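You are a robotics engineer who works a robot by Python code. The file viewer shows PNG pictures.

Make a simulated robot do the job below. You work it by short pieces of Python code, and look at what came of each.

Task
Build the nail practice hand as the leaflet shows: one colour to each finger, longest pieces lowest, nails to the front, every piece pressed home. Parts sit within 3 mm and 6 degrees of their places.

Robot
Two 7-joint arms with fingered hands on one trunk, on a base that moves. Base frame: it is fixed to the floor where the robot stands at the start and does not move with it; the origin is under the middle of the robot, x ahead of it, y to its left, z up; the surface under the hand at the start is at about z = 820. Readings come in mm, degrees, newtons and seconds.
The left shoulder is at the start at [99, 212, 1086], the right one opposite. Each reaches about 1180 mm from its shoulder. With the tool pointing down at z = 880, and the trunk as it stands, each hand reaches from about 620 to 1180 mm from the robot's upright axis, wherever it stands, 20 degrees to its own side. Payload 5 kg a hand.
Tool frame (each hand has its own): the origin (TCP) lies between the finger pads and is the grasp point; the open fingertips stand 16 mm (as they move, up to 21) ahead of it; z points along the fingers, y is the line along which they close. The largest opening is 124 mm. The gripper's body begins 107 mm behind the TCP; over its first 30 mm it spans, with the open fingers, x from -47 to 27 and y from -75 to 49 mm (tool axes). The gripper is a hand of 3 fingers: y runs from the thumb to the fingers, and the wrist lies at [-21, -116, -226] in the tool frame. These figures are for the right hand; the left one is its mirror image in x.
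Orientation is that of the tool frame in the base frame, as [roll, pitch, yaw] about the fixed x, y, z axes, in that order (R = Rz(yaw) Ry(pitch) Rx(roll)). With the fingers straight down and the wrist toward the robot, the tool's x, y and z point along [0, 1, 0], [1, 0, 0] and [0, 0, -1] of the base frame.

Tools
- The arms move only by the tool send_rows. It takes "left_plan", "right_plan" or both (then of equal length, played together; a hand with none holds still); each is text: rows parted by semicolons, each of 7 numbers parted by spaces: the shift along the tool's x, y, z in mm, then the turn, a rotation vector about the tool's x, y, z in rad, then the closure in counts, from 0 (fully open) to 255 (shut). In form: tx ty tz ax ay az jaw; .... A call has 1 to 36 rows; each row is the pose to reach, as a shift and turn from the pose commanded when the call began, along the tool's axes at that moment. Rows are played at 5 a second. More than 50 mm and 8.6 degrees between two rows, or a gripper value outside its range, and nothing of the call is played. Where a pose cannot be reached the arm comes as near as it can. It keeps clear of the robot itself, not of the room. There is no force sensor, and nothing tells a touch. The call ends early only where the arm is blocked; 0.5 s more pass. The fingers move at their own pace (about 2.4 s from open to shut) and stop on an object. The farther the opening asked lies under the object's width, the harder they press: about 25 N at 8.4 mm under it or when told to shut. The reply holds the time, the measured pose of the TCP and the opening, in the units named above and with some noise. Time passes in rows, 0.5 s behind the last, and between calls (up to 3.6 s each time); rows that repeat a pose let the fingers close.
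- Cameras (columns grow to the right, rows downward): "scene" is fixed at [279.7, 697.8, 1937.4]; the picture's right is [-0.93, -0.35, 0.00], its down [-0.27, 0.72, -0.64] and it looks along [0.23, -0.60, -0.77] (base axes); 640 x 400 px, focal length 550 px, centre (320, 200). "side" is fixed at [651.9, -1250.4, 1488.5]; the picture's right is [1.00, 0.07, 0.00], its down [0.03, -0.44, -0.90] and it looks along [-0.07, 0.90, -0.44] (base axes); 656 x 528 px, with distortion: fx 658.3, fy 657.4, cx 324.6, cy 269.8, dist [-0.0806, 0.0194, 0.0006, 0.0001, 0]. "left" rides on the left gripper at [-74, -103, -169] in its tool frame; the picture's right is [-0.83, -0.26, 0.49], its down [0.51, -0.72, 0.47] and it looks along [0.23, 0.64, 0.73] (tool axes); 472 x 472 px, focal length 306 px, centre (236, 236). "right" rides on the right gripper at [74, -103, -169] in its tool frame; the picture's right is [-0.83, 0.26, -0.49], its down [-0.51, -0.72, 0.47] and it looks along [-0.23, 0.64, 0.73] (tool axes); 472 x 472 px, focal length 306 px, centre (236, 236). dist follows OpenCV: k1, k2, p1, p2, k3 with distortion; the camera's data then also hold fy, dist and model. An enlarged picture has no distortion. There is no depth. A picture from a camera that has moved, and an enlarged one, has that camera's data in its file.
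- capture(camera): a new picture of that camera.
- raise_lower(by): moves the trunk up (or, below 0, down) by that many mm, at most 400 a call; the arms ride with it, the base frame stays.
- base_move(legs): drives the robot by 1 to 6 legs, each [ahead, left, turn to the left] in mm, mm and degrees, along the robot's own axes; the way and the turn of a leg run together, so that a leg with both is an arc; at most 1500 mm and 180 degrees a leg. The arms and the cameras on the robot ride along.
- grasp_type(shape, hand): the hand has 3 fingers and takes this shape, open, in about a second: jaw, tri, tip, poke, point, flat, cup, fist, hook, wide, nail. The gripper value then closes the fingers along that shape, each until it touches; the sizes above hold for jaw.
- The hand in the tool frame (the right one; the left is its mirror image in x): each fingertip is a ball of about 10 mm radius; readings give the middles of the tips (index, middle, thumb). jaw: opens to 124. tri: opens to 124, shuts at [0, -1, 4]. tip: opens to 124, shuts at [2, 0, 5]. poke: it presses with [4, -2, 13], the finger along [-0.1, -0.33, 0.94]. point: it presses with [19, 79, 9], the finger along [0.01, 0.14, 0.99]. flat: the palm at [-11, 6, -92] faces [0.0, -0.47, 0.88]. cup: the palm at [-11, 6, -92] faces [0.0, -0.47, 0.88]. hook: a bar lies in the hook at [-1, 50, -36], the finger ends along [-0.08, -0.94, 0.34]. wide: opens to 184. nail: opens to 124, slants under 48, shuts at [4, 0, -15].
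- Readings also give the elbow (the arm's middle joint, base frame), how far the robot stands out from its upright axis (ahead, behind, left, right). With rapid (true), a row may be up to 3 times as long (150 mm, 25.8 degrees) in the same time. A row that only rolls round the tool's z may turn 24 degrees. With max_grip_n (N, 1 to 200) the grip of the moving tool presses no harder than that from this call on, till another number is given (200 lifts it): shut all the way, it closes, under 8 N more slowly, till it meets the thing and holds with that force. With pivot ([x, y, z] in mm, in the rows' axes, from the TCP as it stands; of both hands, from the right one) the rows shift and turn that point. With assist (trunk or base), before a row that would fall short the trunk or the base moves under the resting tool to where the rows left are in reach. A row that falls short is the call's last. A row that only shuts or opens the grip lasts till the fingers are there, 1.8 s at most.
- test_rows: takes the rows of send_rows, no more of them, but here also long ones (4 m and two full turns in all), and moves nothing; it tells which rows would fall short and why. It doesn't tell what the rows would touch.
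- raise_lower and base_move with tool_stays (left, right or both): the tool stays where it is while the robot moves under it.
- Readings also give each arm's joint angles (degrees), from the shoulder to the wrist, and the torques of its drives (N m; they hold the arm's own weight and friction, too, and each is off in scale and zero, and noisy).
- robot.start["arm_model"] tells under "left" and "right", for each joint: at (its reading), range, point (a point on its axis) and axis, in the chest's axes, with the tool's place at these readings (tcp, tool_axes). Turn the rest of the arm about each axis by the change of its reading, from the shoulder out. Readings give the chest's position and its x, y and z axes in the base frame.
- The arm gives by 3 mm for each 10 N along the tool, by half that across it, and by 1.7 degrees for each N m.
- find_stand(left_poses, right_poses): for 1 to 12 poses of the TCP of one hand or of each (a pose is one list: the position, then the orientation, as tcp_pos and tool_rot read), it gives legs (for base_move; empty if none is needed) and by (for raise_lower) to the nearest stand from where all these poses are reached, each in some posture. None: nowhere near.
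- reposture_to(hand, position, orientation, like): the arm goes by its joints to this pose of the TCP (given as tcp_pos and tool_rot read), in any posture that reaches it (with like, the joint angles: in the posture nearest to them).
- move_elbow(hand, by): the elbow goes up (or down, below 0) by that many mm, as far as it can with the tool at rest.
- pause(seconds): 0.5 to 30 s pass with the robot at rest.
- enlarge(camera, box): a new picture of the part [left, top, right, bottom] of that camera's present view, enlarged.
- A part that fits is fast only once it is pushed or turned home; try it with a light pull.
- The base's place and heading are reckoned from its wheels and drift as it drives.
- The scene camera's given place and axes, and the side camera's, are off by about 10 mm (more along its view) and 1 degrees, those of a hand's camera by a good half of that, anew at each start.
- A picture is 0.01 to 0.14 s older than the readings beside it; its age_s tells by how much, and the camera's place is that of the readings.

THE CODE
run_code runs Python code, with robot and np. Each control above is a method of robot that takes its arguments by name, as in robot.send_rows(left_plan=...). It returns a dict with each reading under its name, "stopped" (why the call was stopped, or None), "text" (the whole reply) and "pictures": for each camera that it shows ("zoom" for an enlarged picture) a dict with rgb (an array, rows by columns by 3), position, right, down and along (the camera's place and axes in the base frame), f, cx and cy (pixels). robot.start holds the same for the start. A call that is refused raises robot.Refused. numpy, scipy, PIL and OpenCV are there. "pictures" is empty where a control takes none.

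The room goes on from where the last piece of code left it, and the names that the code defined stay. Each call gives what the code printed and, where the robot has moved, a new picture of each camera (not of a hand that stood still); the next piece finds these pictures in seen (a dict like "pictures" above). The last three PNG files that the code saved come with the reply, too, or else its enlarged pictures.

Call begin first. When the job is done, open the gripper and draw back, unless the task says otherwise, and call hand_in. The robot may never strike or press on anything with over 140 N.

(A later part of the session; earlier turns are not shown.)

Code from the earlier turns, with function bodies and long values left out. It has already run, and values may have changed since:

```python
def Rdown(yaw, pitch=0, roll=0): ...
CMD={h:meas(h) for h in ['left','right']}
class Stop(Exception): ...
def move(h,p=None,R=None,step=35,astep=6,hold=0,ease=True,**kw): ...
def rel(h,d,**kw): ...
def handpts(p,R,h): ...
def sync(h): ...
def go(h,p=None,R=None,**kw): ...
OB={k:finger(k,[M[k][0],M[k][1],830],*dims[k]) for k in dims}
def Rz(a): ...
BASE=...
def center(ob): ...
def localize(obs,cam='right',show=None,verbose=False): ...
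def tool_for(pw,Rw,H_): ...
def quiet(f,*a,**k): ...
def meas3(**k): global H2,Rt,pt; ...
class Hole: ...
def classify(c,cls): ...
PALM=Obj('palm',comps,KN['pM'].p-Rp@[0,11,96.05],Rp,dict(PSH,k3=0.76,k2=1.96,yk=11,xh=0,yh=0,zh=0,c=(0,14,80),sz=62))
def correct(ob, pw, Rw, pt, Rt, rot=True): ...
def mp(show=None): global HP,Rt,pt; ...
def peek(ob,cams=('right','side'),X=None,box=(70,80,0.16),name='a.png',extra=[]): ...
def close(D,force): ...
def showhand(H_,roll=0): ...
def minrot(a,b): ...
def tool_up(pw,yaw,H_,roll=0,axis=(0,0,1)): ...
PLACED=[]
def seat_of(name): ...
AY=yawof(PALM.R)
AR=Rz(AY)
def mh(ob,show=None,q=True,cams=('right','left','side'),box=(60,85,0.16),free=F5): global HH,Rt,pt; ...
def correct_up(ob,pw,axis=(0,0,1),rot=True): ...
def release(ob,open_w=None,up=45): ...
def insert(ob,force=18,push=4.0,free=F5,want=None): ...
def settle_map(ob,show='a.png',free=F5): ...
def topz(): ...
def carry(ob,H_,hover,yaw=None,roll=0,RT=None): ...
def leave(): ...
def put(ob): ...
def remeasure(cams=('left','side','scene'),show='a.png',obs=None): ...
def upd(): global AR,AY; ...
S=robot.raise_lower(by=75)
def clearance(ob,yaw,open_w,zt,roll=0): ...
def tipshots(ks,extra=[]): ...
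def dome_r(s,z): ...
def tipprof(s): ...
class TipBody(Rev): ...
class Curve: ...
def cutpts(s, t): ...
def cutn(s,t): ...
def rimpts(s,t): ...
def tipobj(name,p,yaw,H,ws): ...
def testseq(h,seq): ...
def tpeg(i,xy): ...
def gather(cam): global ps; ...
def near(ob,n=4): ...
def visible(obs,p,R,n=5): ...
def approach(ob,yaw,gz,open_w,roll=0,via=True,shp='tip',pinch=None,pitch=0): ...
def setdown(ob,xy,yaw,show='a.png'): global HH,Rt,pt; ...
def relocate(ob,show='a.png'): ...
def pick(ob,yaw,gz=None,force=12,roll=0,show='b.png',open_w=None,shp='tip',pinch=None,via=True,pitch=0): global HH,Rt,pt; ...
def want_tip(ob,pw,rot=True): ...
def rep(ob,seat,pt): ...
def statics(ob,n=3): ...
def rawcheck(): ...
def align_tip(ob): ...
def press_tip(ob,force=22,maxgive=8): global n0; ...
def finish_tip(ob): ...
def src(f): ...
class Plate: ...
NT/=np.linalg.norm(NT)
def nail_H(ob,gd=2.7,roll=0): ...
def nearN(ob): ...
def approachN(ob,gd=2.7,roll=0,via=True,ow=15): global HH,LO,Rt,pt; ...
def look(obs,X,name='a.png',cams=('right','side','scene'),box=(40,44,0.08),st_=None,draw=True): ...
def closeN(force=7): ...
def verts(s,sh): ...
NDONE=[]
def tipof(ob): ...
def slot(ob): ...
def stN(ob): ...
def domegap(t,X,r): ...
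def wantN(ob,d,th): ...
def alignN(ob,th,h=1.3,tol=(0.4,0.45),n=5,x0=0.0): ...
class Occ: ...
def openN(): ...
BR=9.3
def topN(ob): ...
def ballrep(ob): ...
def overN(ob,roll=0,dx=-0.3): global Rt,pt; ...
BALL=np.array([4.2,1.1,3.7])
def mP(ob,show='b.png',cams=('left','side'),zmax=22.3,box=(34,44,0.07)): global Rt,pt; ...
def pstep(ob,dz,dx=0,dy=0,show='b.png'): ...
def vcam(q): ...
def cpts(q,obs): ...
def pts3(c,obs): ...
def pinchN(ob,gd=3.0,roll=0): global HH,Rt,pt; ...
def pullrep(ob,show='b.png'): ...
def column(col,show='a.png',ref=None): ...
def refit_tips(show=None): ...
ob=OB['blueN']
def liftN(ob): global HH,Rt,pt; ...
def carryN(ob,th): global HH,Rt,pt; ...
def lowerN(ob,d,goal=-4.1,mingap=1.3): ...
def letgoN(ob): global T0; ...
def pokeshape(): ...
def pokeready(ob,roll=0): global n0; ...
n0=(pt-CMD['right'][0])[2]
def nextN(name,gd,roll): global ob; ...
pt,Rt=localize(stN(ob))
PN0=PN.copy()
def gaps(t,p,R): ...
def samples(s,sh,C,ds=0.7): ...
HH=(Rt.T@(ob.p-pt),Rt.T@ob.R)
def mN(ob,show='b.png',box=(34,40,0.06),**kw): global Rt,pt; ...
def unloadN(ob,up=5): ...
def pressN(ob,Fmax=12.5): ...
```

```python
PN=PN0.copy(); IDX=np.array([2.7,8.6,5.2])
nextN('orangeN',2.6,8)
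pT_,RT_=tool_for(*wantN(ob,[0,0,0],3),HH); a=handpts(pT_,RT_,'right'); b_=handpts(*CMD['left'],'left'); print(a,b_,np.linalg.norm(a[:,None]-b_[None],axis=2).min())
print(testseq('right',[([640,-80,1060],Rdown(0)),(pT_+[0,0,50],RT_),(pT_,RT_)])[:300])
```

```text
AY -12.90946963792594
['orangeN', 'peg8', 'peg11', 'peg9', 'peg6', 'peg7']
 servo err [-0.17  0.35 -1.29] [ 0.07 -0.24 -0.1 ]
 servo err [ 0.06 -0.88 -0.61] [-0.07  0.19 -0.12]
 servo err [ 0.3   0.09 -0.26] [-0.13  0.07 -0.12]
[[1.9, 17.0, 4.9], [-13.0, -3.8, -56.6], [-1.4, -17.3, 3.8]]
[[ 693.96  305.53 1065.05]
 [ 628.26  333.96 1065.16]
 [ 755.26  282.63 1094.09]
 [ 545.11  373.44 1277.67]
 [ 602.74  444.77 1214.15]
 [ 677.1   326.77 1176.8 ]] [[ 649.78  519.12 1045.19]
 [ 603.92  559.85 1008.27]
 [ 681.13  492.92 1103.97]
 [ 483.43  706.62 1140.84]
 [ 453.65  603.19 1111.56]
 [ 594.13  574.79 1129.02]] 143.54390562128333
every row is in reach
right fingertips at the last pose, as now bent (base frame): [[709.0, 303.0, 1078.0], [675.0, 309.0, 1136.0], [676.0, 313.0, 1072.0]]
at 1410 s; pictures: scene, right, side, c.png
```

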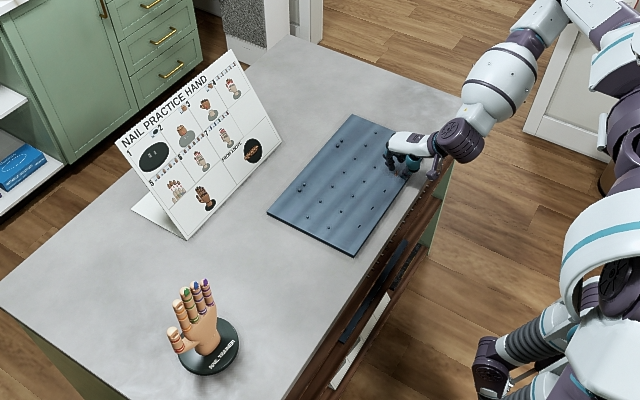

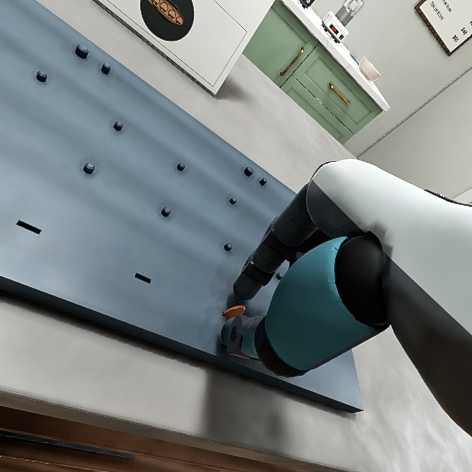

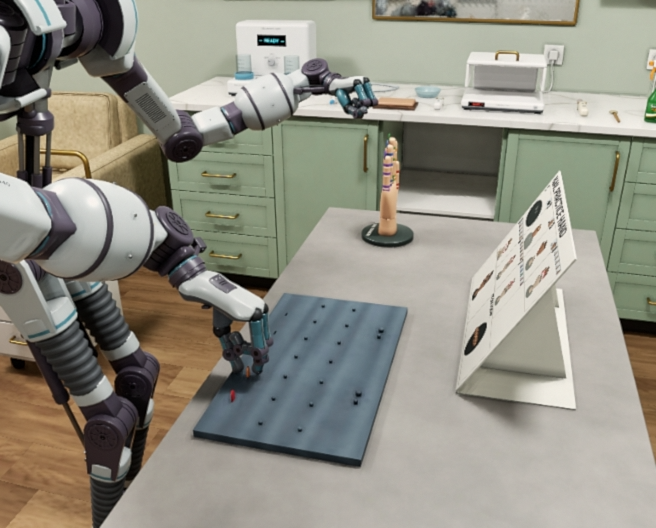

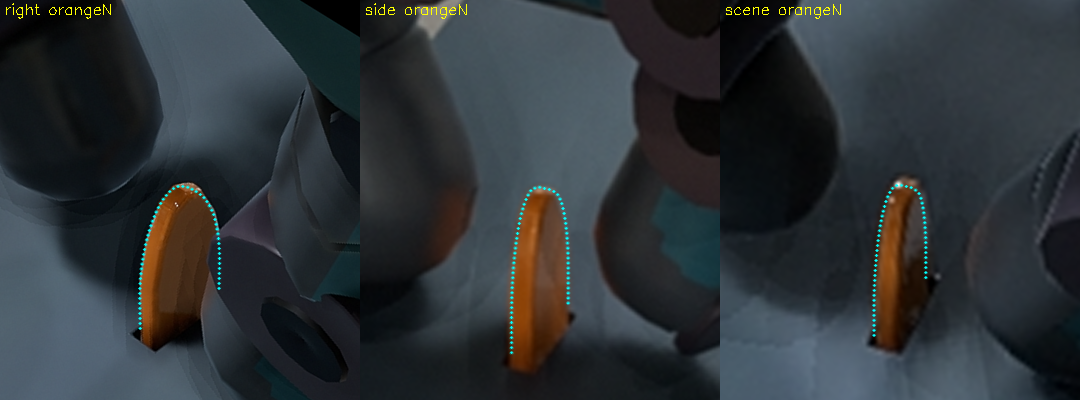

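```python
def guessN(ob):
    global HH,PN,IDX
    f=np.array(S['right_fingertips']); Pf=f[2]+(f[0]-f[2])*0.56; nf=(f[0]-f[2])/np.linalg.norm(f[0]-f[2]); n=nf+NT*1.5; n/=np.linalg.norm(n)
    Rn=minrot(HH[1][:,0],n)@HH[1]; pin=HH[1].T@(Pf-HH[0]); pin[0]=-0.2; HH=(Pf-Rn@pin,Rn); PN=Pf; IDX=f[0].copy(); print('guess pinch',pin,Pf)
def hoverN(ob,th,h=38):
    p,R=CMD['right']; go('right',[p[0]+10,p[1],930],step=12); go('right',[640,-80,1060],step=22)
    pT_,RT_=tool_for(*wantN(ob,[-2,0,h],th),HH); zt=max(pT_[2],1084+13+25+12)
    go('right',[pT_[0]-10,140,zt],RT_,step=22); go('right',[pT_[0],pT_[1],zt],RT_,step=18); go('right',pT_,RT_,step=10,hold=3)
def fitheld(ob,n=2):
    ob.comps[0].cls='any'
    for i in range(n): d=mN(ob,prior=dict(x=1,y=1,z=1,rx=2,ry=2,rz=2),show=None)
    look([ob],ob.p+[0,0,10],'b.png',cams=('left','side'),st_=stN(ob),box=(30,36,0.05)); return d
liftN(ob); guessN(ob); hoverN(ob,3); d=fitheld(ob)
```

```text
6.0 [[3.3, 10.0, 4.1], [-12.0, -3.3, -71.4], [0.7, -8.8, 2.8]]
tip distance 19.0
guess pinch [-0.2   0.71 24.08] [2.16 1.73 3.53]
  foot-slot [-2.67  0.6  37.9 ] tilt [-3.69  0.15] yaw 2.5 pinch [-0.79  0.04 24.61] gap 44.5 44.2 true-cmd [-1.66  0.39  0.2 ] [('le', 62, 68), ('si', 51, 78)]
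  foot-slot [-2.68  0.6  37.92] tilt [-3.76  0.24] yaw 2.5 pinch [-0.75 -0.01 24.59] gap 44.5 44.2 true-cmd [-1.66  0.39  0.2 ] [('le', 62, 67), ('si', 44, 79)]
at 1429 s; pictures: scene, right, side, a.png, b.png
```

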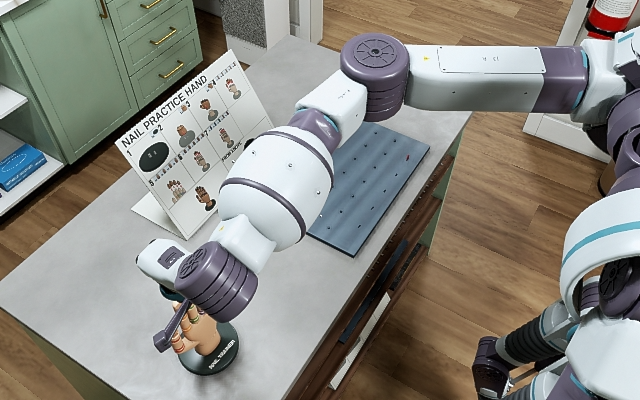

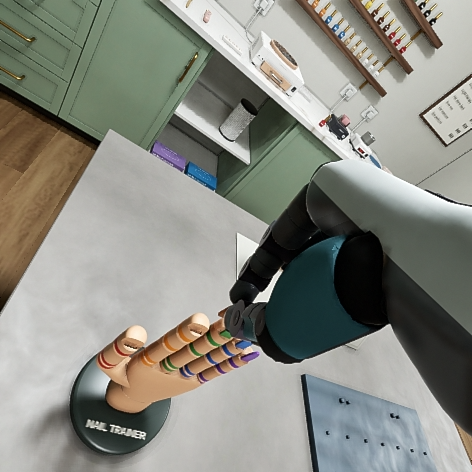

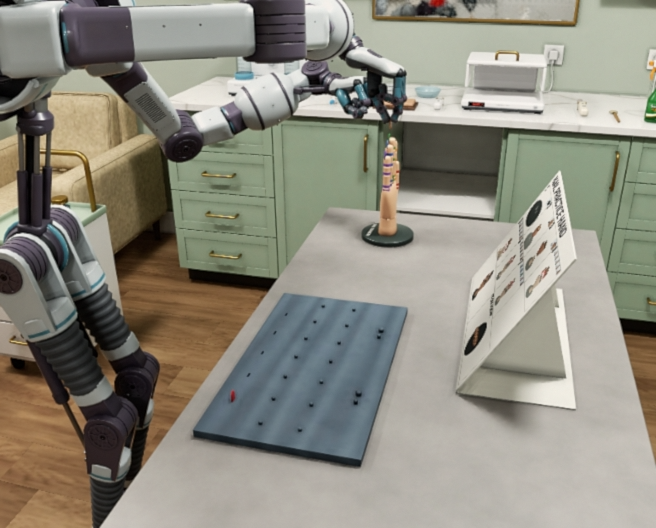

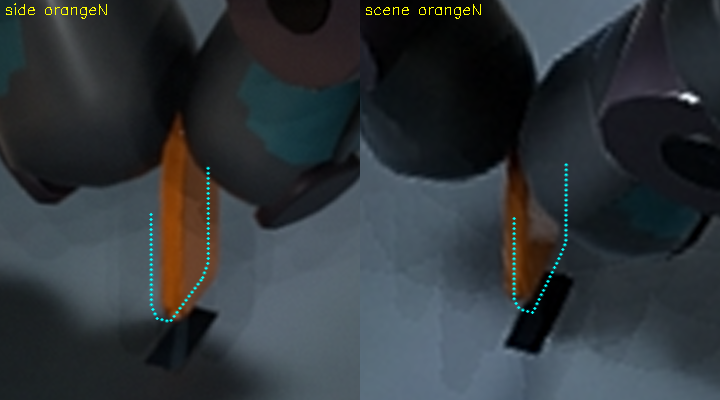

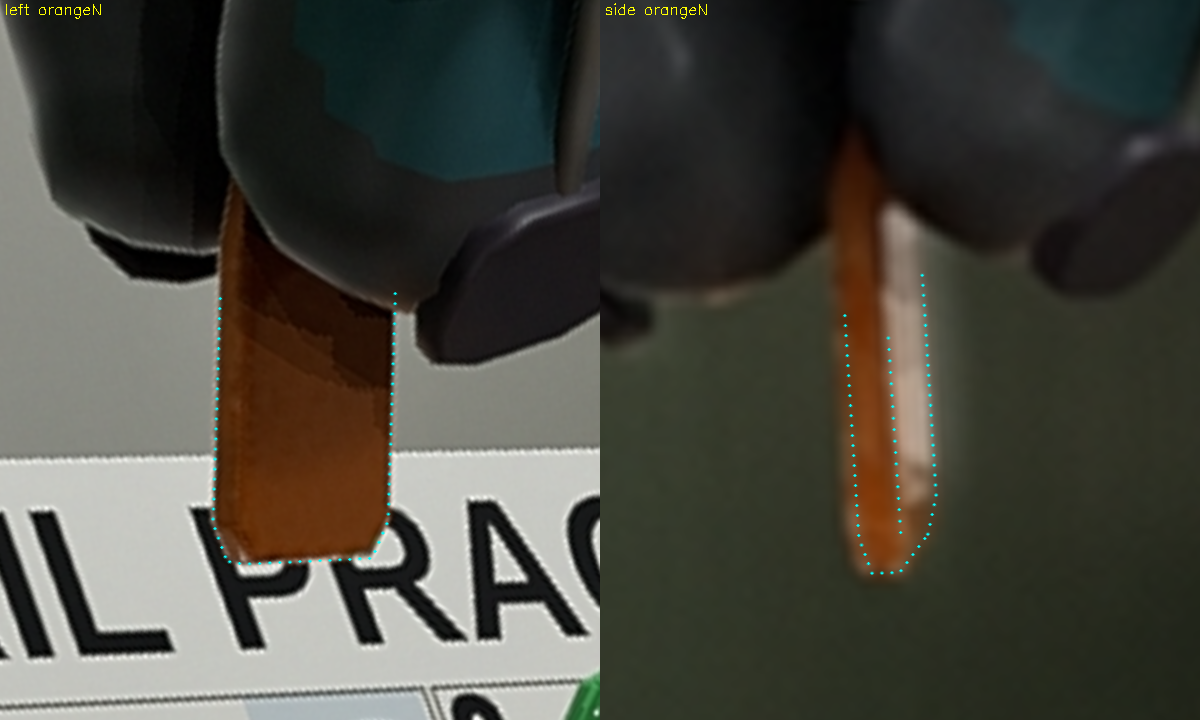

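```python
ob.p=ob.p+[-0.3,0.41,0]; ob.R=Rz(-1.5)@ob.R; HH=(Rt.T@(ob.p-pt),Rt.T@ob.R); IDX=np.array([3.0,9.8,4.9])
pc,Rc_=correct(ob,*wantN(ob,[-2.0,0,14],3),pt,Rt); move('right',pc,Rc_,step=6,astep=1.5,hold=3); d=mN(ob,show='a.png')
pc,Rc_=correct(ob,*wantN(ob,[-1.0,0,4],3),pt,Rt,rot=False); move('right',pc,Rc_,step=4,hold=3); d=mN(ob,show=None)
d=alignN(ob,3,x0=-0.1)
```

```text
foot-slot [-1.06  0.32 13.63] tilt [-3.21  0.16] yaw 0.0 gap 19.3 19.2 true-cmd [-0.75  0.57 -0.18] [3.6, 10.8, 3.6]
  foot-slot [-1.03  0.1   3.8 ] tilt [-3.21  0.16] yaw 0.1 gap 9.5 9.4 true-cmd [-0.75  0.67 -0.38] [3.6, 10.8, 3.6]
  foot-slot [-0.46 -0.75  1.16] tilt [-3.19  0.14] yaw 0.0 gap 6.9 6.9 true-cmd [-1.28  0.02 -0.52] [3.6, 10.8, 3.6]
  foot-slot [ 0.14 -0.03  1.4 ] tilt [-3.24  0.15] yaw 0.1 gap 7.2 7.2 true-cmd [-1.07 -0.06 -0.42] [3.6, 10.8, 3.6]
at 1435 s; pictures: scene, right, side, a.png, b.png
```

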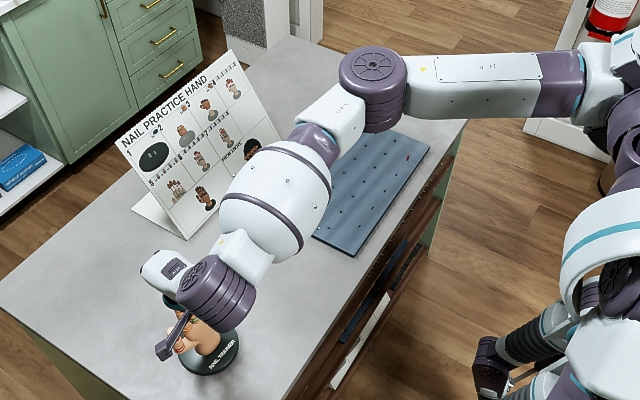

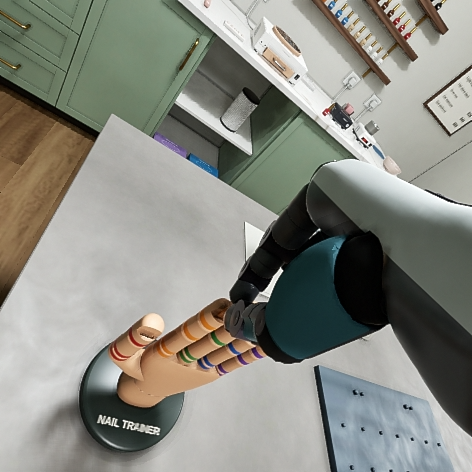

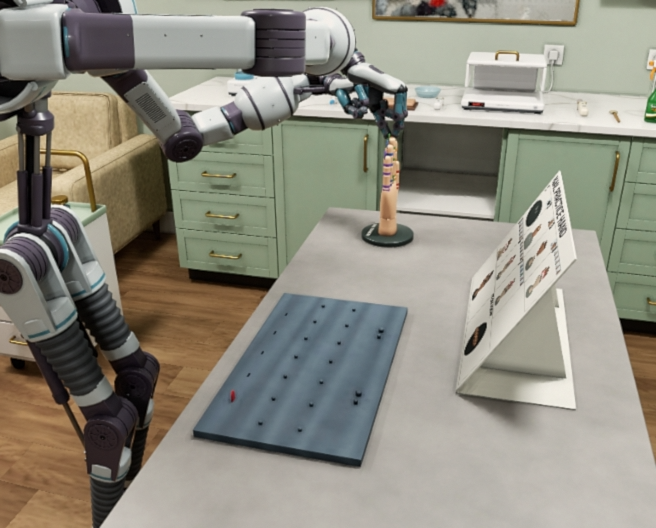

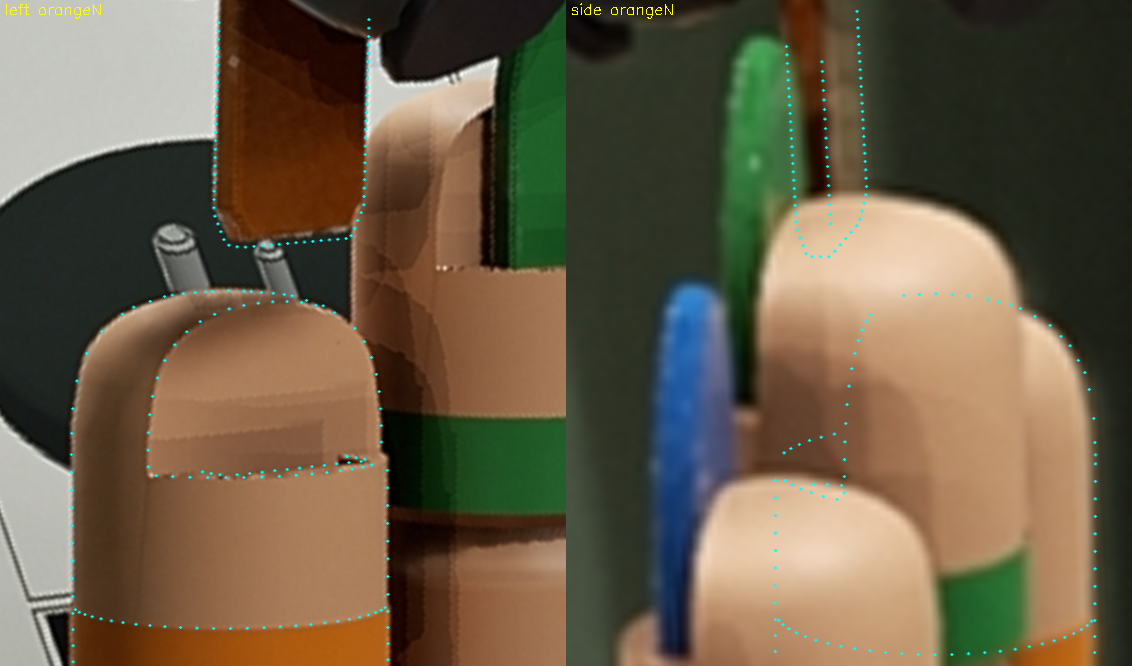

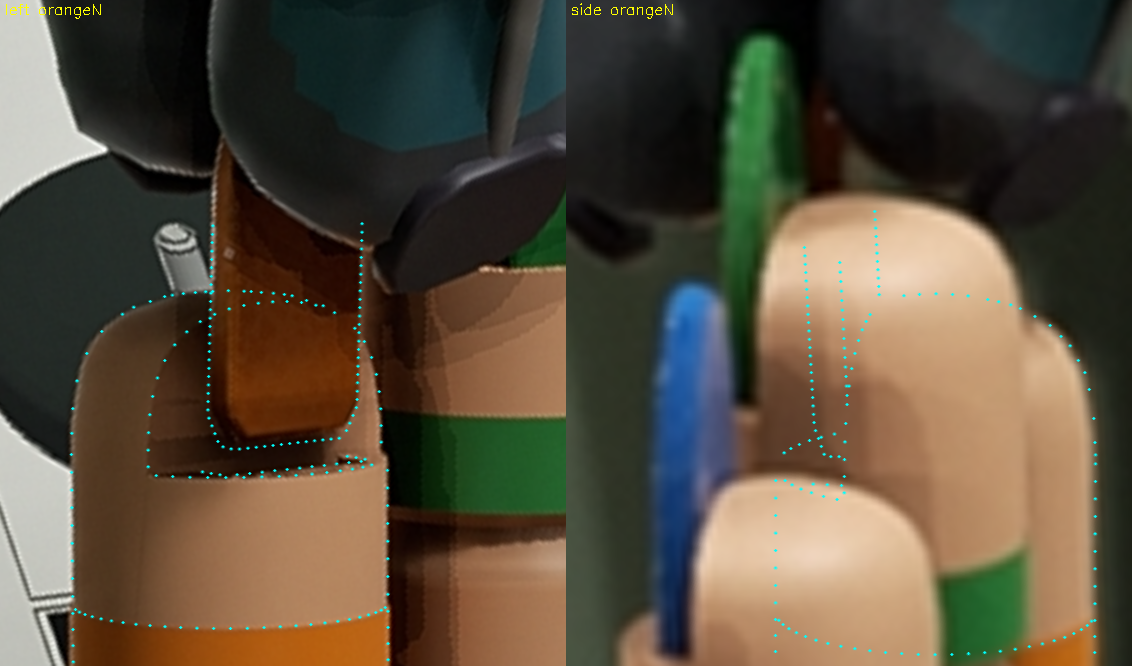

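```python
ob.p=ob.p+[0,0,0.5]; HH=(Rt.T@(ob.p-pt),Rt.T@ob.R); IDX=np.array([3.2,10.2,4.4]); d=mN(ob,show=None)
d=lowerN(ob,d,mingap=0.5)
```

```text
foot-slot [ 0.1  -0.    1.96] tilt [-3.25  0.15] yaw 0.1 gap 7.8 7.8 true-cmd [-1.1  -0.01 -0.36] [3.6, 10.8, 3.6]
  foot-slot [ 0.15 -0.08 -1.53] tilt [-3.2   0.15] yaw 0.1 gap 4.3 4.5 true-cmd [-1.24 -0.05 -0.4 ] [3.6, 10.8, 3.6]
  foot-slot [ 0.09  0.01 -3.43] tilt [-3.2   0.15] yaw 0.0 gap 2.4 2.6 true-cmd [-1.29  0.04 -0.7 ] [3.6, 10.8, 3.6]
at 1437 s; pictures: scene, right, side, a.png, c.png
```

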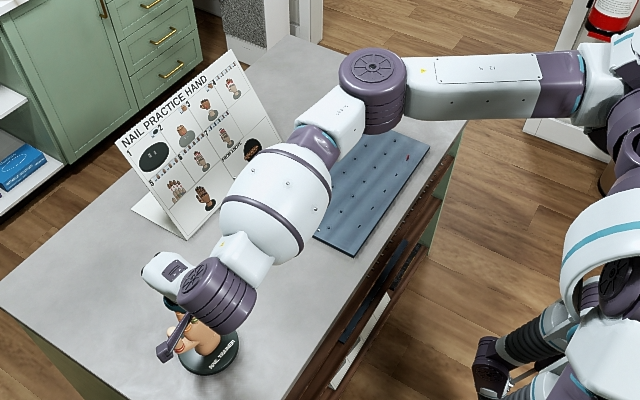

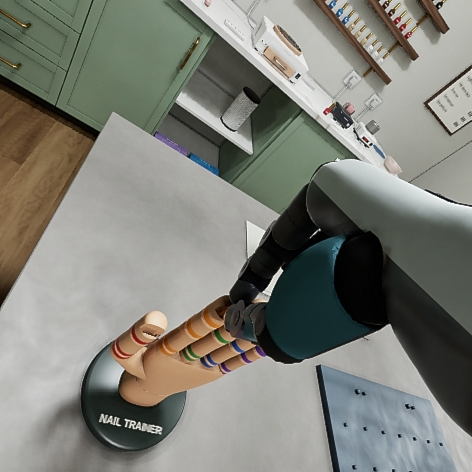

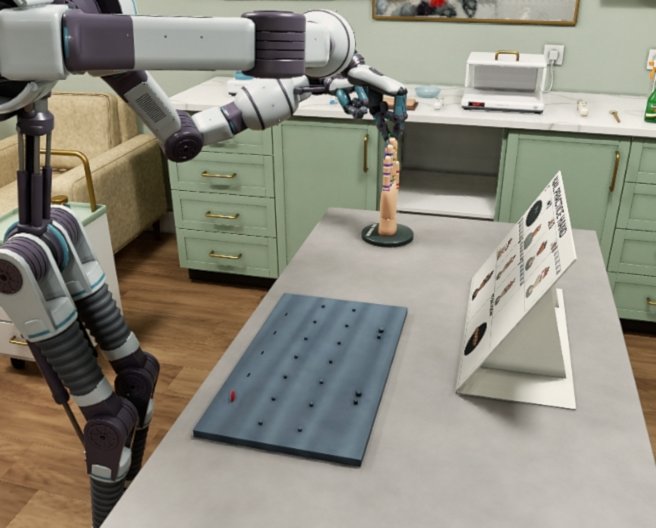

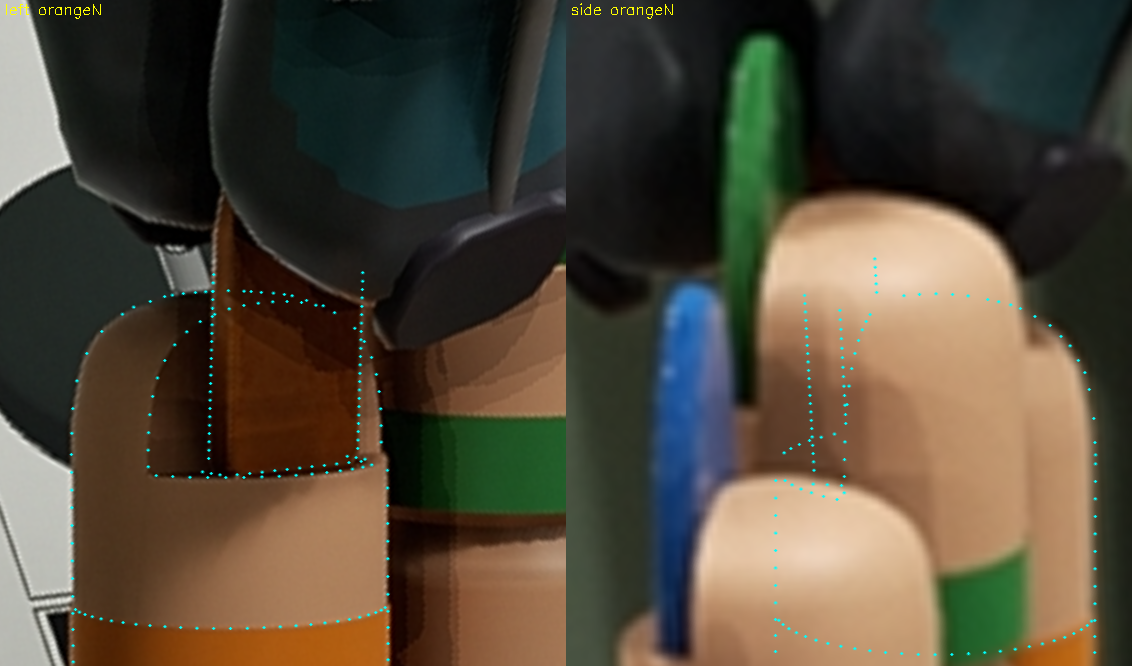

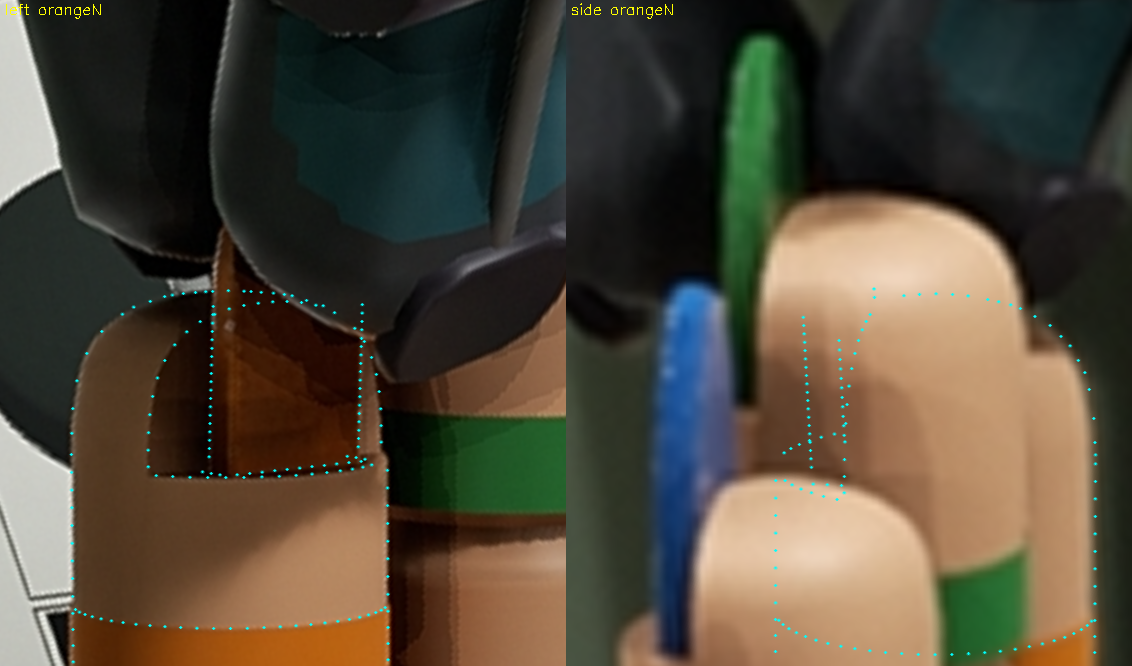

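```python
rel('right',[0,0,-1.15],step=1.6,ease=False,hold=3); d=mN(ob,show=None)
openN(); rel('right',[0,0,45],step=6,hold=3); sync('right'); ob.comps[0].cls=ob.name[:-1]
s,Rs=slot(ob); ob.p=ob.p+Rs@[0,0,-4.0-d[2]]
T0=tipof(ob).copy(); d=mP(ob,zmax=None,show=None,cams=('left','right')); d=mP(ob,zmax=None,show='a.png',cams=('left','right'))
```

```text
foot-slot [ 0.28  0.1  -4.12] tilt [-3.21  0.14] yaw -0.0 gap 1.8 2.0 true-cmd [-1.09  0.07 -0.24] [3.6, 10.8, 3.6]
  foot-slot [ 0.3  -0.42 -4.53] tilt in tip [-3.06 -0.44] yaw 0.1 | tip tilt [0.12 0.2 ] tip moved [-0.02  0.03 -0.05] ball depth 30.2 [('le', 43, 53), ('ri', 27, 31)]
  foot-slot [ 0.37 -0.47 -4.52] tilt in tip [-3.22 -0.33] yaw 0.1 | tip tilt [0.14 0.19] tip moved [-0.02  0.03 -0.06] ball depth 30.2 [('le', 42, 52), ('ri', 30, 32)]
at 1444 s; pictures: scene, right, side, a.png
```

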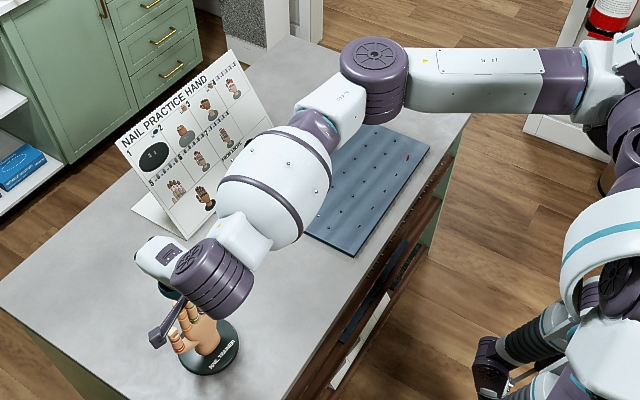

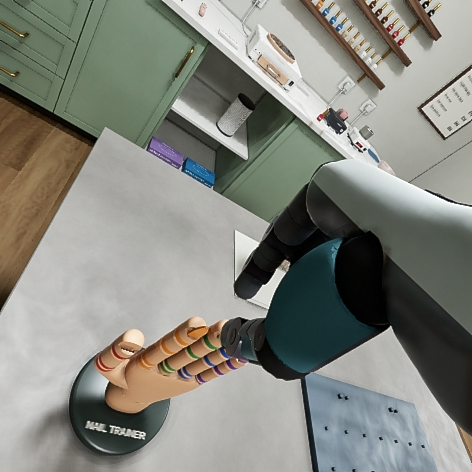

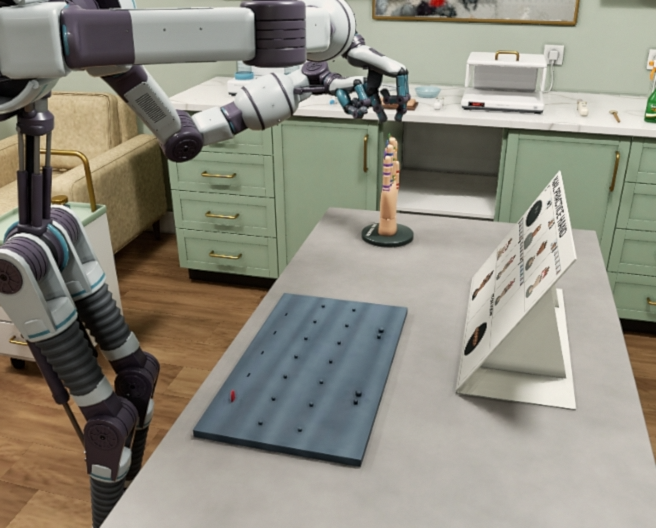

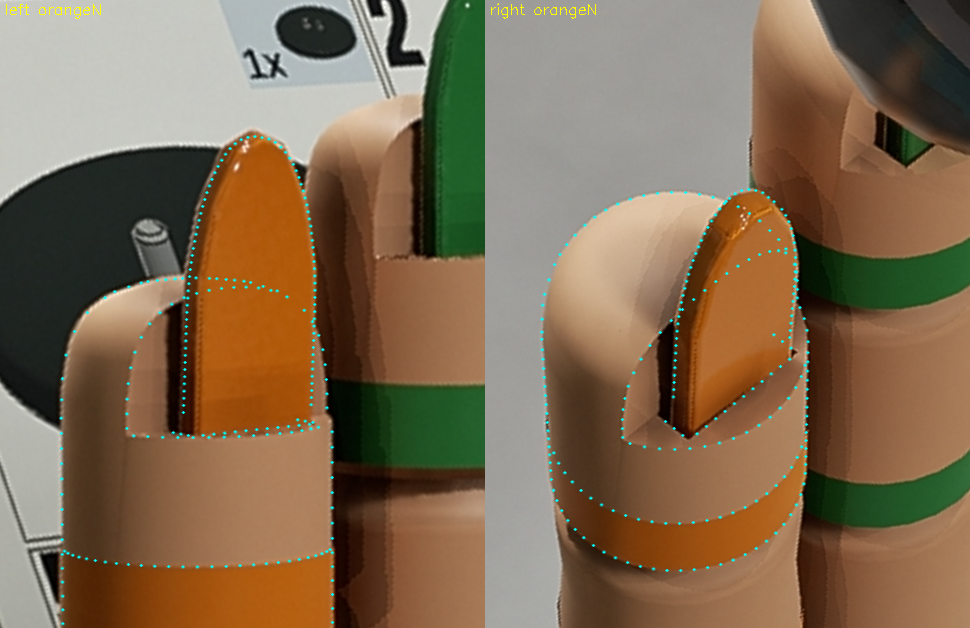

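```python
def pstep(ob,dz,dx=0,dy=0,show='b.png'):
    global pt,Rt
    rel('right',AR@[dx,dy,-dz],step=1.6,ease=False,hold=3); t=tipof(ob)
    ST=[PALM,BASE]+sorted([o_ for o_ in PLACED if o_.name[:-1]!=t.name[:-1]],key=lambda o_:np.linalg.norm(center(o_)-center(t)))[:3]
    pt,Rt=localize(ST); b=ballrep(ob); F=((pt-CMD['right'][0])[2]-n0)/0.3; print('      %.0f N'%F)
    if show: look([ob,t],slot(ob)[0]+[0,0,12],show,cams=('left','side'),st_=ST,box=(34,44,0.07))
    return None,b,F
def unloadN(ob,up=5):
    rel('right',AR@[-0.6,0.4,up],step=1.8,ease=False,hold=1); rel('right',[0,0,40],step=8,hold=3); sync('right')
    d=mP(ob,zmax=None,cams=('left','right'),show=None); return mP(ob,zmax=None,cams=('left','right'),show='c.png')
go('right',[*CMD['right'][0][:2],1155],Rdown(AY,0,-2),step=15); pokeshape()
overN(ob,roll=-2,dx=-0.6); n0=(pt-CMD['right'][0])[2]
b=ballrep(ob); d,b,F=pstep(ob,b[2]+0.9,0.3,show=None)
for i in range(6):
    if F>=13: break
    d,b,F=pstep(ob,1.35,0.45,-0.4*np.clip(b[1],-1,1.5)-0.1,show='a.png')
d=unloadN(ob)
```

```text
[[  4.1   1.4   4.8]
 [-13.4  -4.5 -57.1]
 [  7.1  -4.6 -48.7]]
    ball over top [-1.34 -0.98  5.32] true-cmd [-1.95 -0.04  0.4 ] tip [3.8, 1.5, 4.3]
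    ball over top [-1.    0.5   1.16] true-cmd [-2.22  0.54  0.06] tip [3.8, 1.5, 4.3]
    ball over top [-1.    0.5   1.16] true-cmd [-2.22  0.54  0.06] tip [3.8, 1.5, 4.3]
    ball over top [-0.42  0.53 -0.17] true-cmd [-1.94  0.48  0.77] tip [5.4, 1.2, 4.0]
      2 N
    ball over top [-0.15 -0.12 -0.74] true-cmd [-2.22  0.2   1.56] tip [5.1, -0.8, 3.9]
      5 N
    ball over top [ 0.25 -0.05 -0.91] true-cmd [-2.23  0.32  2.74] tip [5.1, -0.8, 3.9]
      9 N
    ball over top [ 1.23 -0.23 -0.88] true-cmd [-1.75  0.08  4.11] tip [5.1, -0.8, 3.9]
      14 N
  foot-slot [ 0.53 -0.32 -4.12] tilt in tip [-1.7   0.67] yaw -0.4 | tip tilt [-0.03 -0.36] tip moved [-0.01  0.09 -0.1 ] ball depth 35.8 [('le', 50, 63), ('ri', 26, 29)]
  foot-slot [ 0.51 -0.3  -4.14] tilt in tip [-1.45  0.54] yaw -0.9 | tip tilt [-0.02 -0.37] tip moved [-0.01  0.09 -0.1 ] ball depth 35.8 [('le', 53, 64), ('ri', 31, 31)]
at 1467 s; pictures: scene, right, side, a.png, c.png
```

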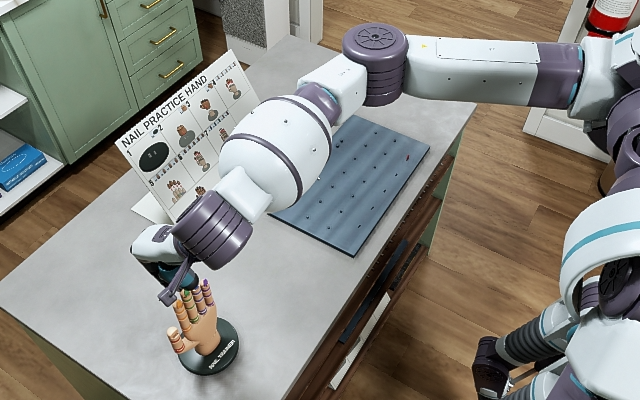

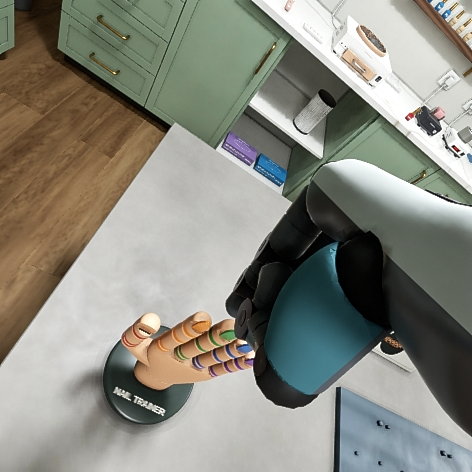

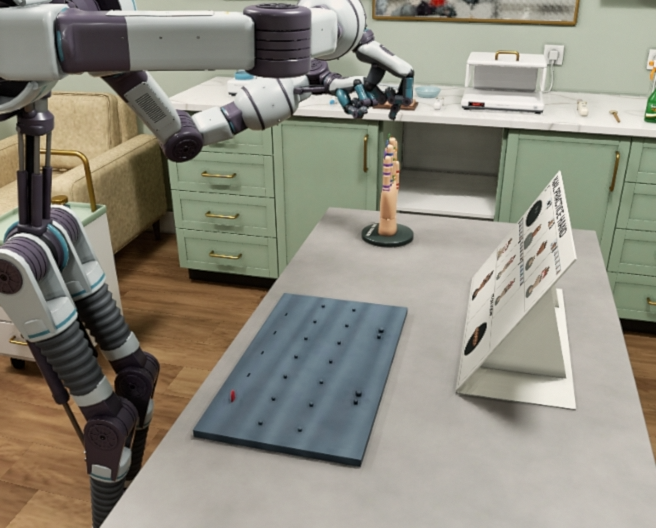

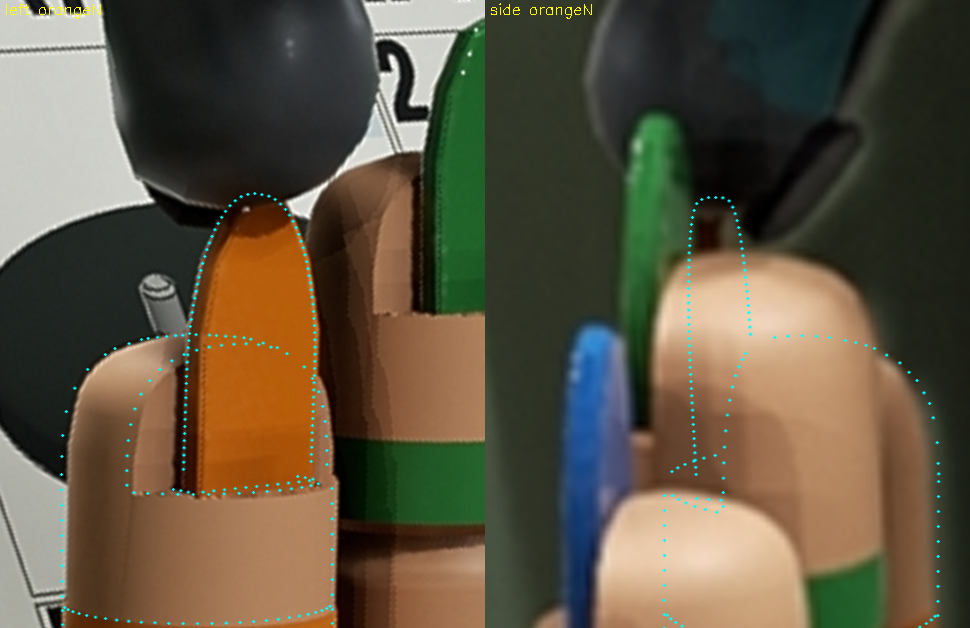

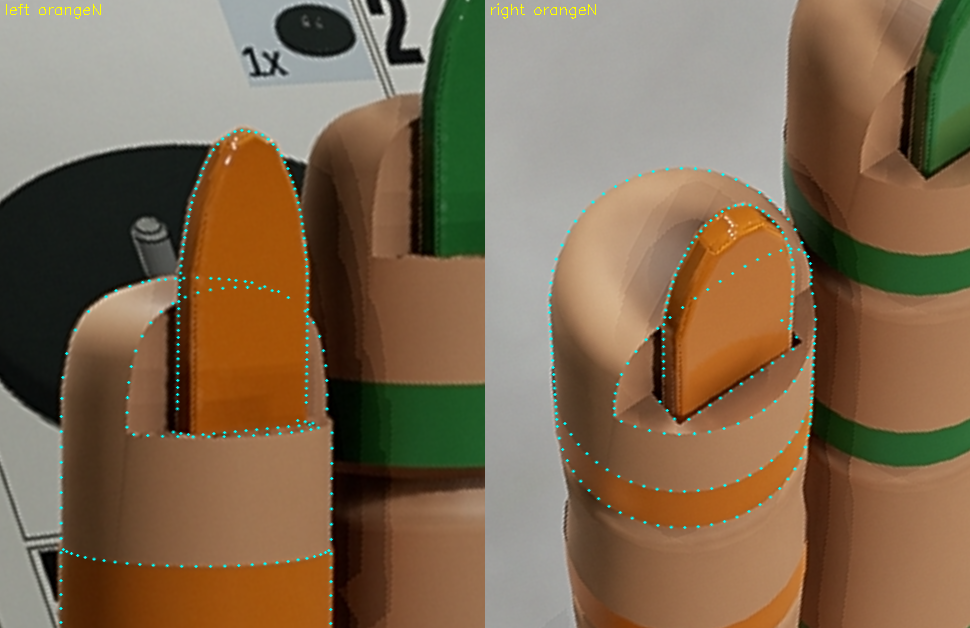

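```python
NDONE.append(ob); leave(); quiet(remeasure,show=None); upd(); PN=PN0.copy(); IDX=np.array([2.7,8.6,5.2])
def cylx(x0,x1,y,z,r):
    a=np.linspace(0,2*np.pi,24); return np.array([[x,y+rr*np.cos(t),z+rr*np.sin(t)] for x in np.linspace(x0,x1,5) for t in a for rr in(r,r/2)])
def caps(a,b,r):
    u=np.random.RandomState(0).randn(150,3); u/=np.linalg.norm(u,axis=1)[:,None]; return np.vstack([np.array(a)*(1-t)+np.array(b)*t+u*r for t in np.linspace(0,1,6)])
MID=np.vstack([cylx(-25.5,-2,-2,-33,9.5),cylx(-26.5,-2,33,-31,10.5),caps([-13.5,-2,-33],[-14,33,-31],10),caps([-15,33,-31],[-18,30,-85],11),caps([-13.5,-2,-33],[-13,-4,-70],9.5)])
BODY=np.array([[x,y,z] for x in np.linspace(-47,27,8) for y in np.linspace(-75,49,12) for z in(-100,-137)])
HAND_TIP=np.vstack([MID,BODY,cylx(-13,13,-17,-20,11.5),caps([0,-17,-20],[-3,-42,-55],13),caps([0,-9,3.6],[0,-17,-20],10.5),caps([2.7,8.6,5.2],[3,12,-14],9)])
HAND_POKE=np.vstack([MID,BODY,cylx(-5,21,-25,-32,11.5),caps([8,-25,-32],[0,-50,-65],13),caps([4,1,4],[6,9,-15],9.3),cylx(-6,17,9,-15,9.5)])
def clear_to(pts,p,R,cols=('orange','green')):
    X=pts@R.T+p; out=[]
    for c in cols:
        t=OB[c+'3']; Y=(X-t.p)@t.R; r=np.hypot(Y[:,0],Y[:,1]); out.append(np.hypot(np.maximum(r-t.sh['R'],-1),np.maximum(Y[:,2]-t.sh['H'],0)).min() if (r>t.sh['R']).all() or (Y[r<t.sh['R'],2]>t.sh['H']).all() else -1)
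        n=OB[c+'N']; Y=(X-n.p)@n.R; out.append(np.linalg.norm(np.maximum(np.abs(Y-[0,0,12.5])-[1.2,5.3,12.5],0),axis=1).min())
    return np.round(out,1)
rn=OB['redN']
for roll in(10,15,20,25,30):
    H_=nail_H(rn,2.0,roll); pT_,RT_=tool_for(*wantN(rn,[0,0,-4],4),H_)
    print(roll,clear_to(HAND_TIP,pT_,RT_),'gaps',np.round(gaps(tipof(rn),pT_,RT_),1),'cam',handpts(pT_,RT_,'right')[4],'wrist',handpts(pT_,RT_,'right')[3],testseq('right',[(pT_+[0,0,110],RT_),(pT_,RT_)])[:110].split('\n')[0])
    p,R=tool_for(rn.p,rn.R,H_); print('    tray:',testseq('right',[([640,-150,1060],Rdown(0)),(p+[0,0,60],R),(p,R)])[:110].split('\n')[0])
for roll in(-10,-15,-20,-25):
    R=Rdown(AY,0,roll); s,Rs=slot(rn); p=s+[0,0,21+BR-3]-R@BALL; print('poke',roll,clear_to(HAND_POKE,p,R))
```

```text
10 [-1.   3.8 16.7 23.5] gaps [-1.5 -0.8] cam [ 606.21  477.97 1141.44] wrist [ 547.32  408.56 1205.91] every row is in reach
    tray: every row is in reach
15 [-1.   5.8 19.7 27.1] gaps [-1.5 -0.7] cam [ 609.87  489.45 1131.  ] wrist [ 551.99  426.15 1202.32] every row is in reach
    tray: every row is in reach
20 [ 1.9  8.7 22.8 30.3] gaps [-1.5 -0.4] cam [ 613.36  499.98 1119.57] wrist [ 556.67  443.34 1197.16] right hand would fall short: row 2, 3 (row 2: joint 2 at its end (1 is at the shoulder); short by 3.0 mm and 0
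    tray: every row is in reach
25 [ 5.2 11.9 26.1 33.2] gaps [-1.6 -0.1] cam [ 616.68  509.49 1107.21] wrist [ 561.34  460.   1190.47] right hand would fall short: row 2, 3 (row 2: joint 2 at its end (1 is at the shoulder); short by 14.0 mm and 
    tray: every row is in reach
30 [ 8.5 15.  29.5 36.2] gaps [-1.6  0.2] cam [ 619.77  517.9  1094.03] wrist [ 565.95  476.01 1182.3 ] right hand would fall short: row 2, 3 (row 2: joint 2 at its end (1 is at the shoulder); short by 25.0 mm and 
    tray: every row is in reach
poke -10 [-1.   0.6 18.6 23.5]
poke -15 [-1.   3.6 21.5 26.4]
poke -20 [ 3.1  6.6 24.6 28.8]
poke -25 [ 6.3  9.7 27.9 31.5]
at 1470 s; pictures: scene, right, side, 6854_zoom.png, 6855_zoom.png, 6856_zoom.png
```

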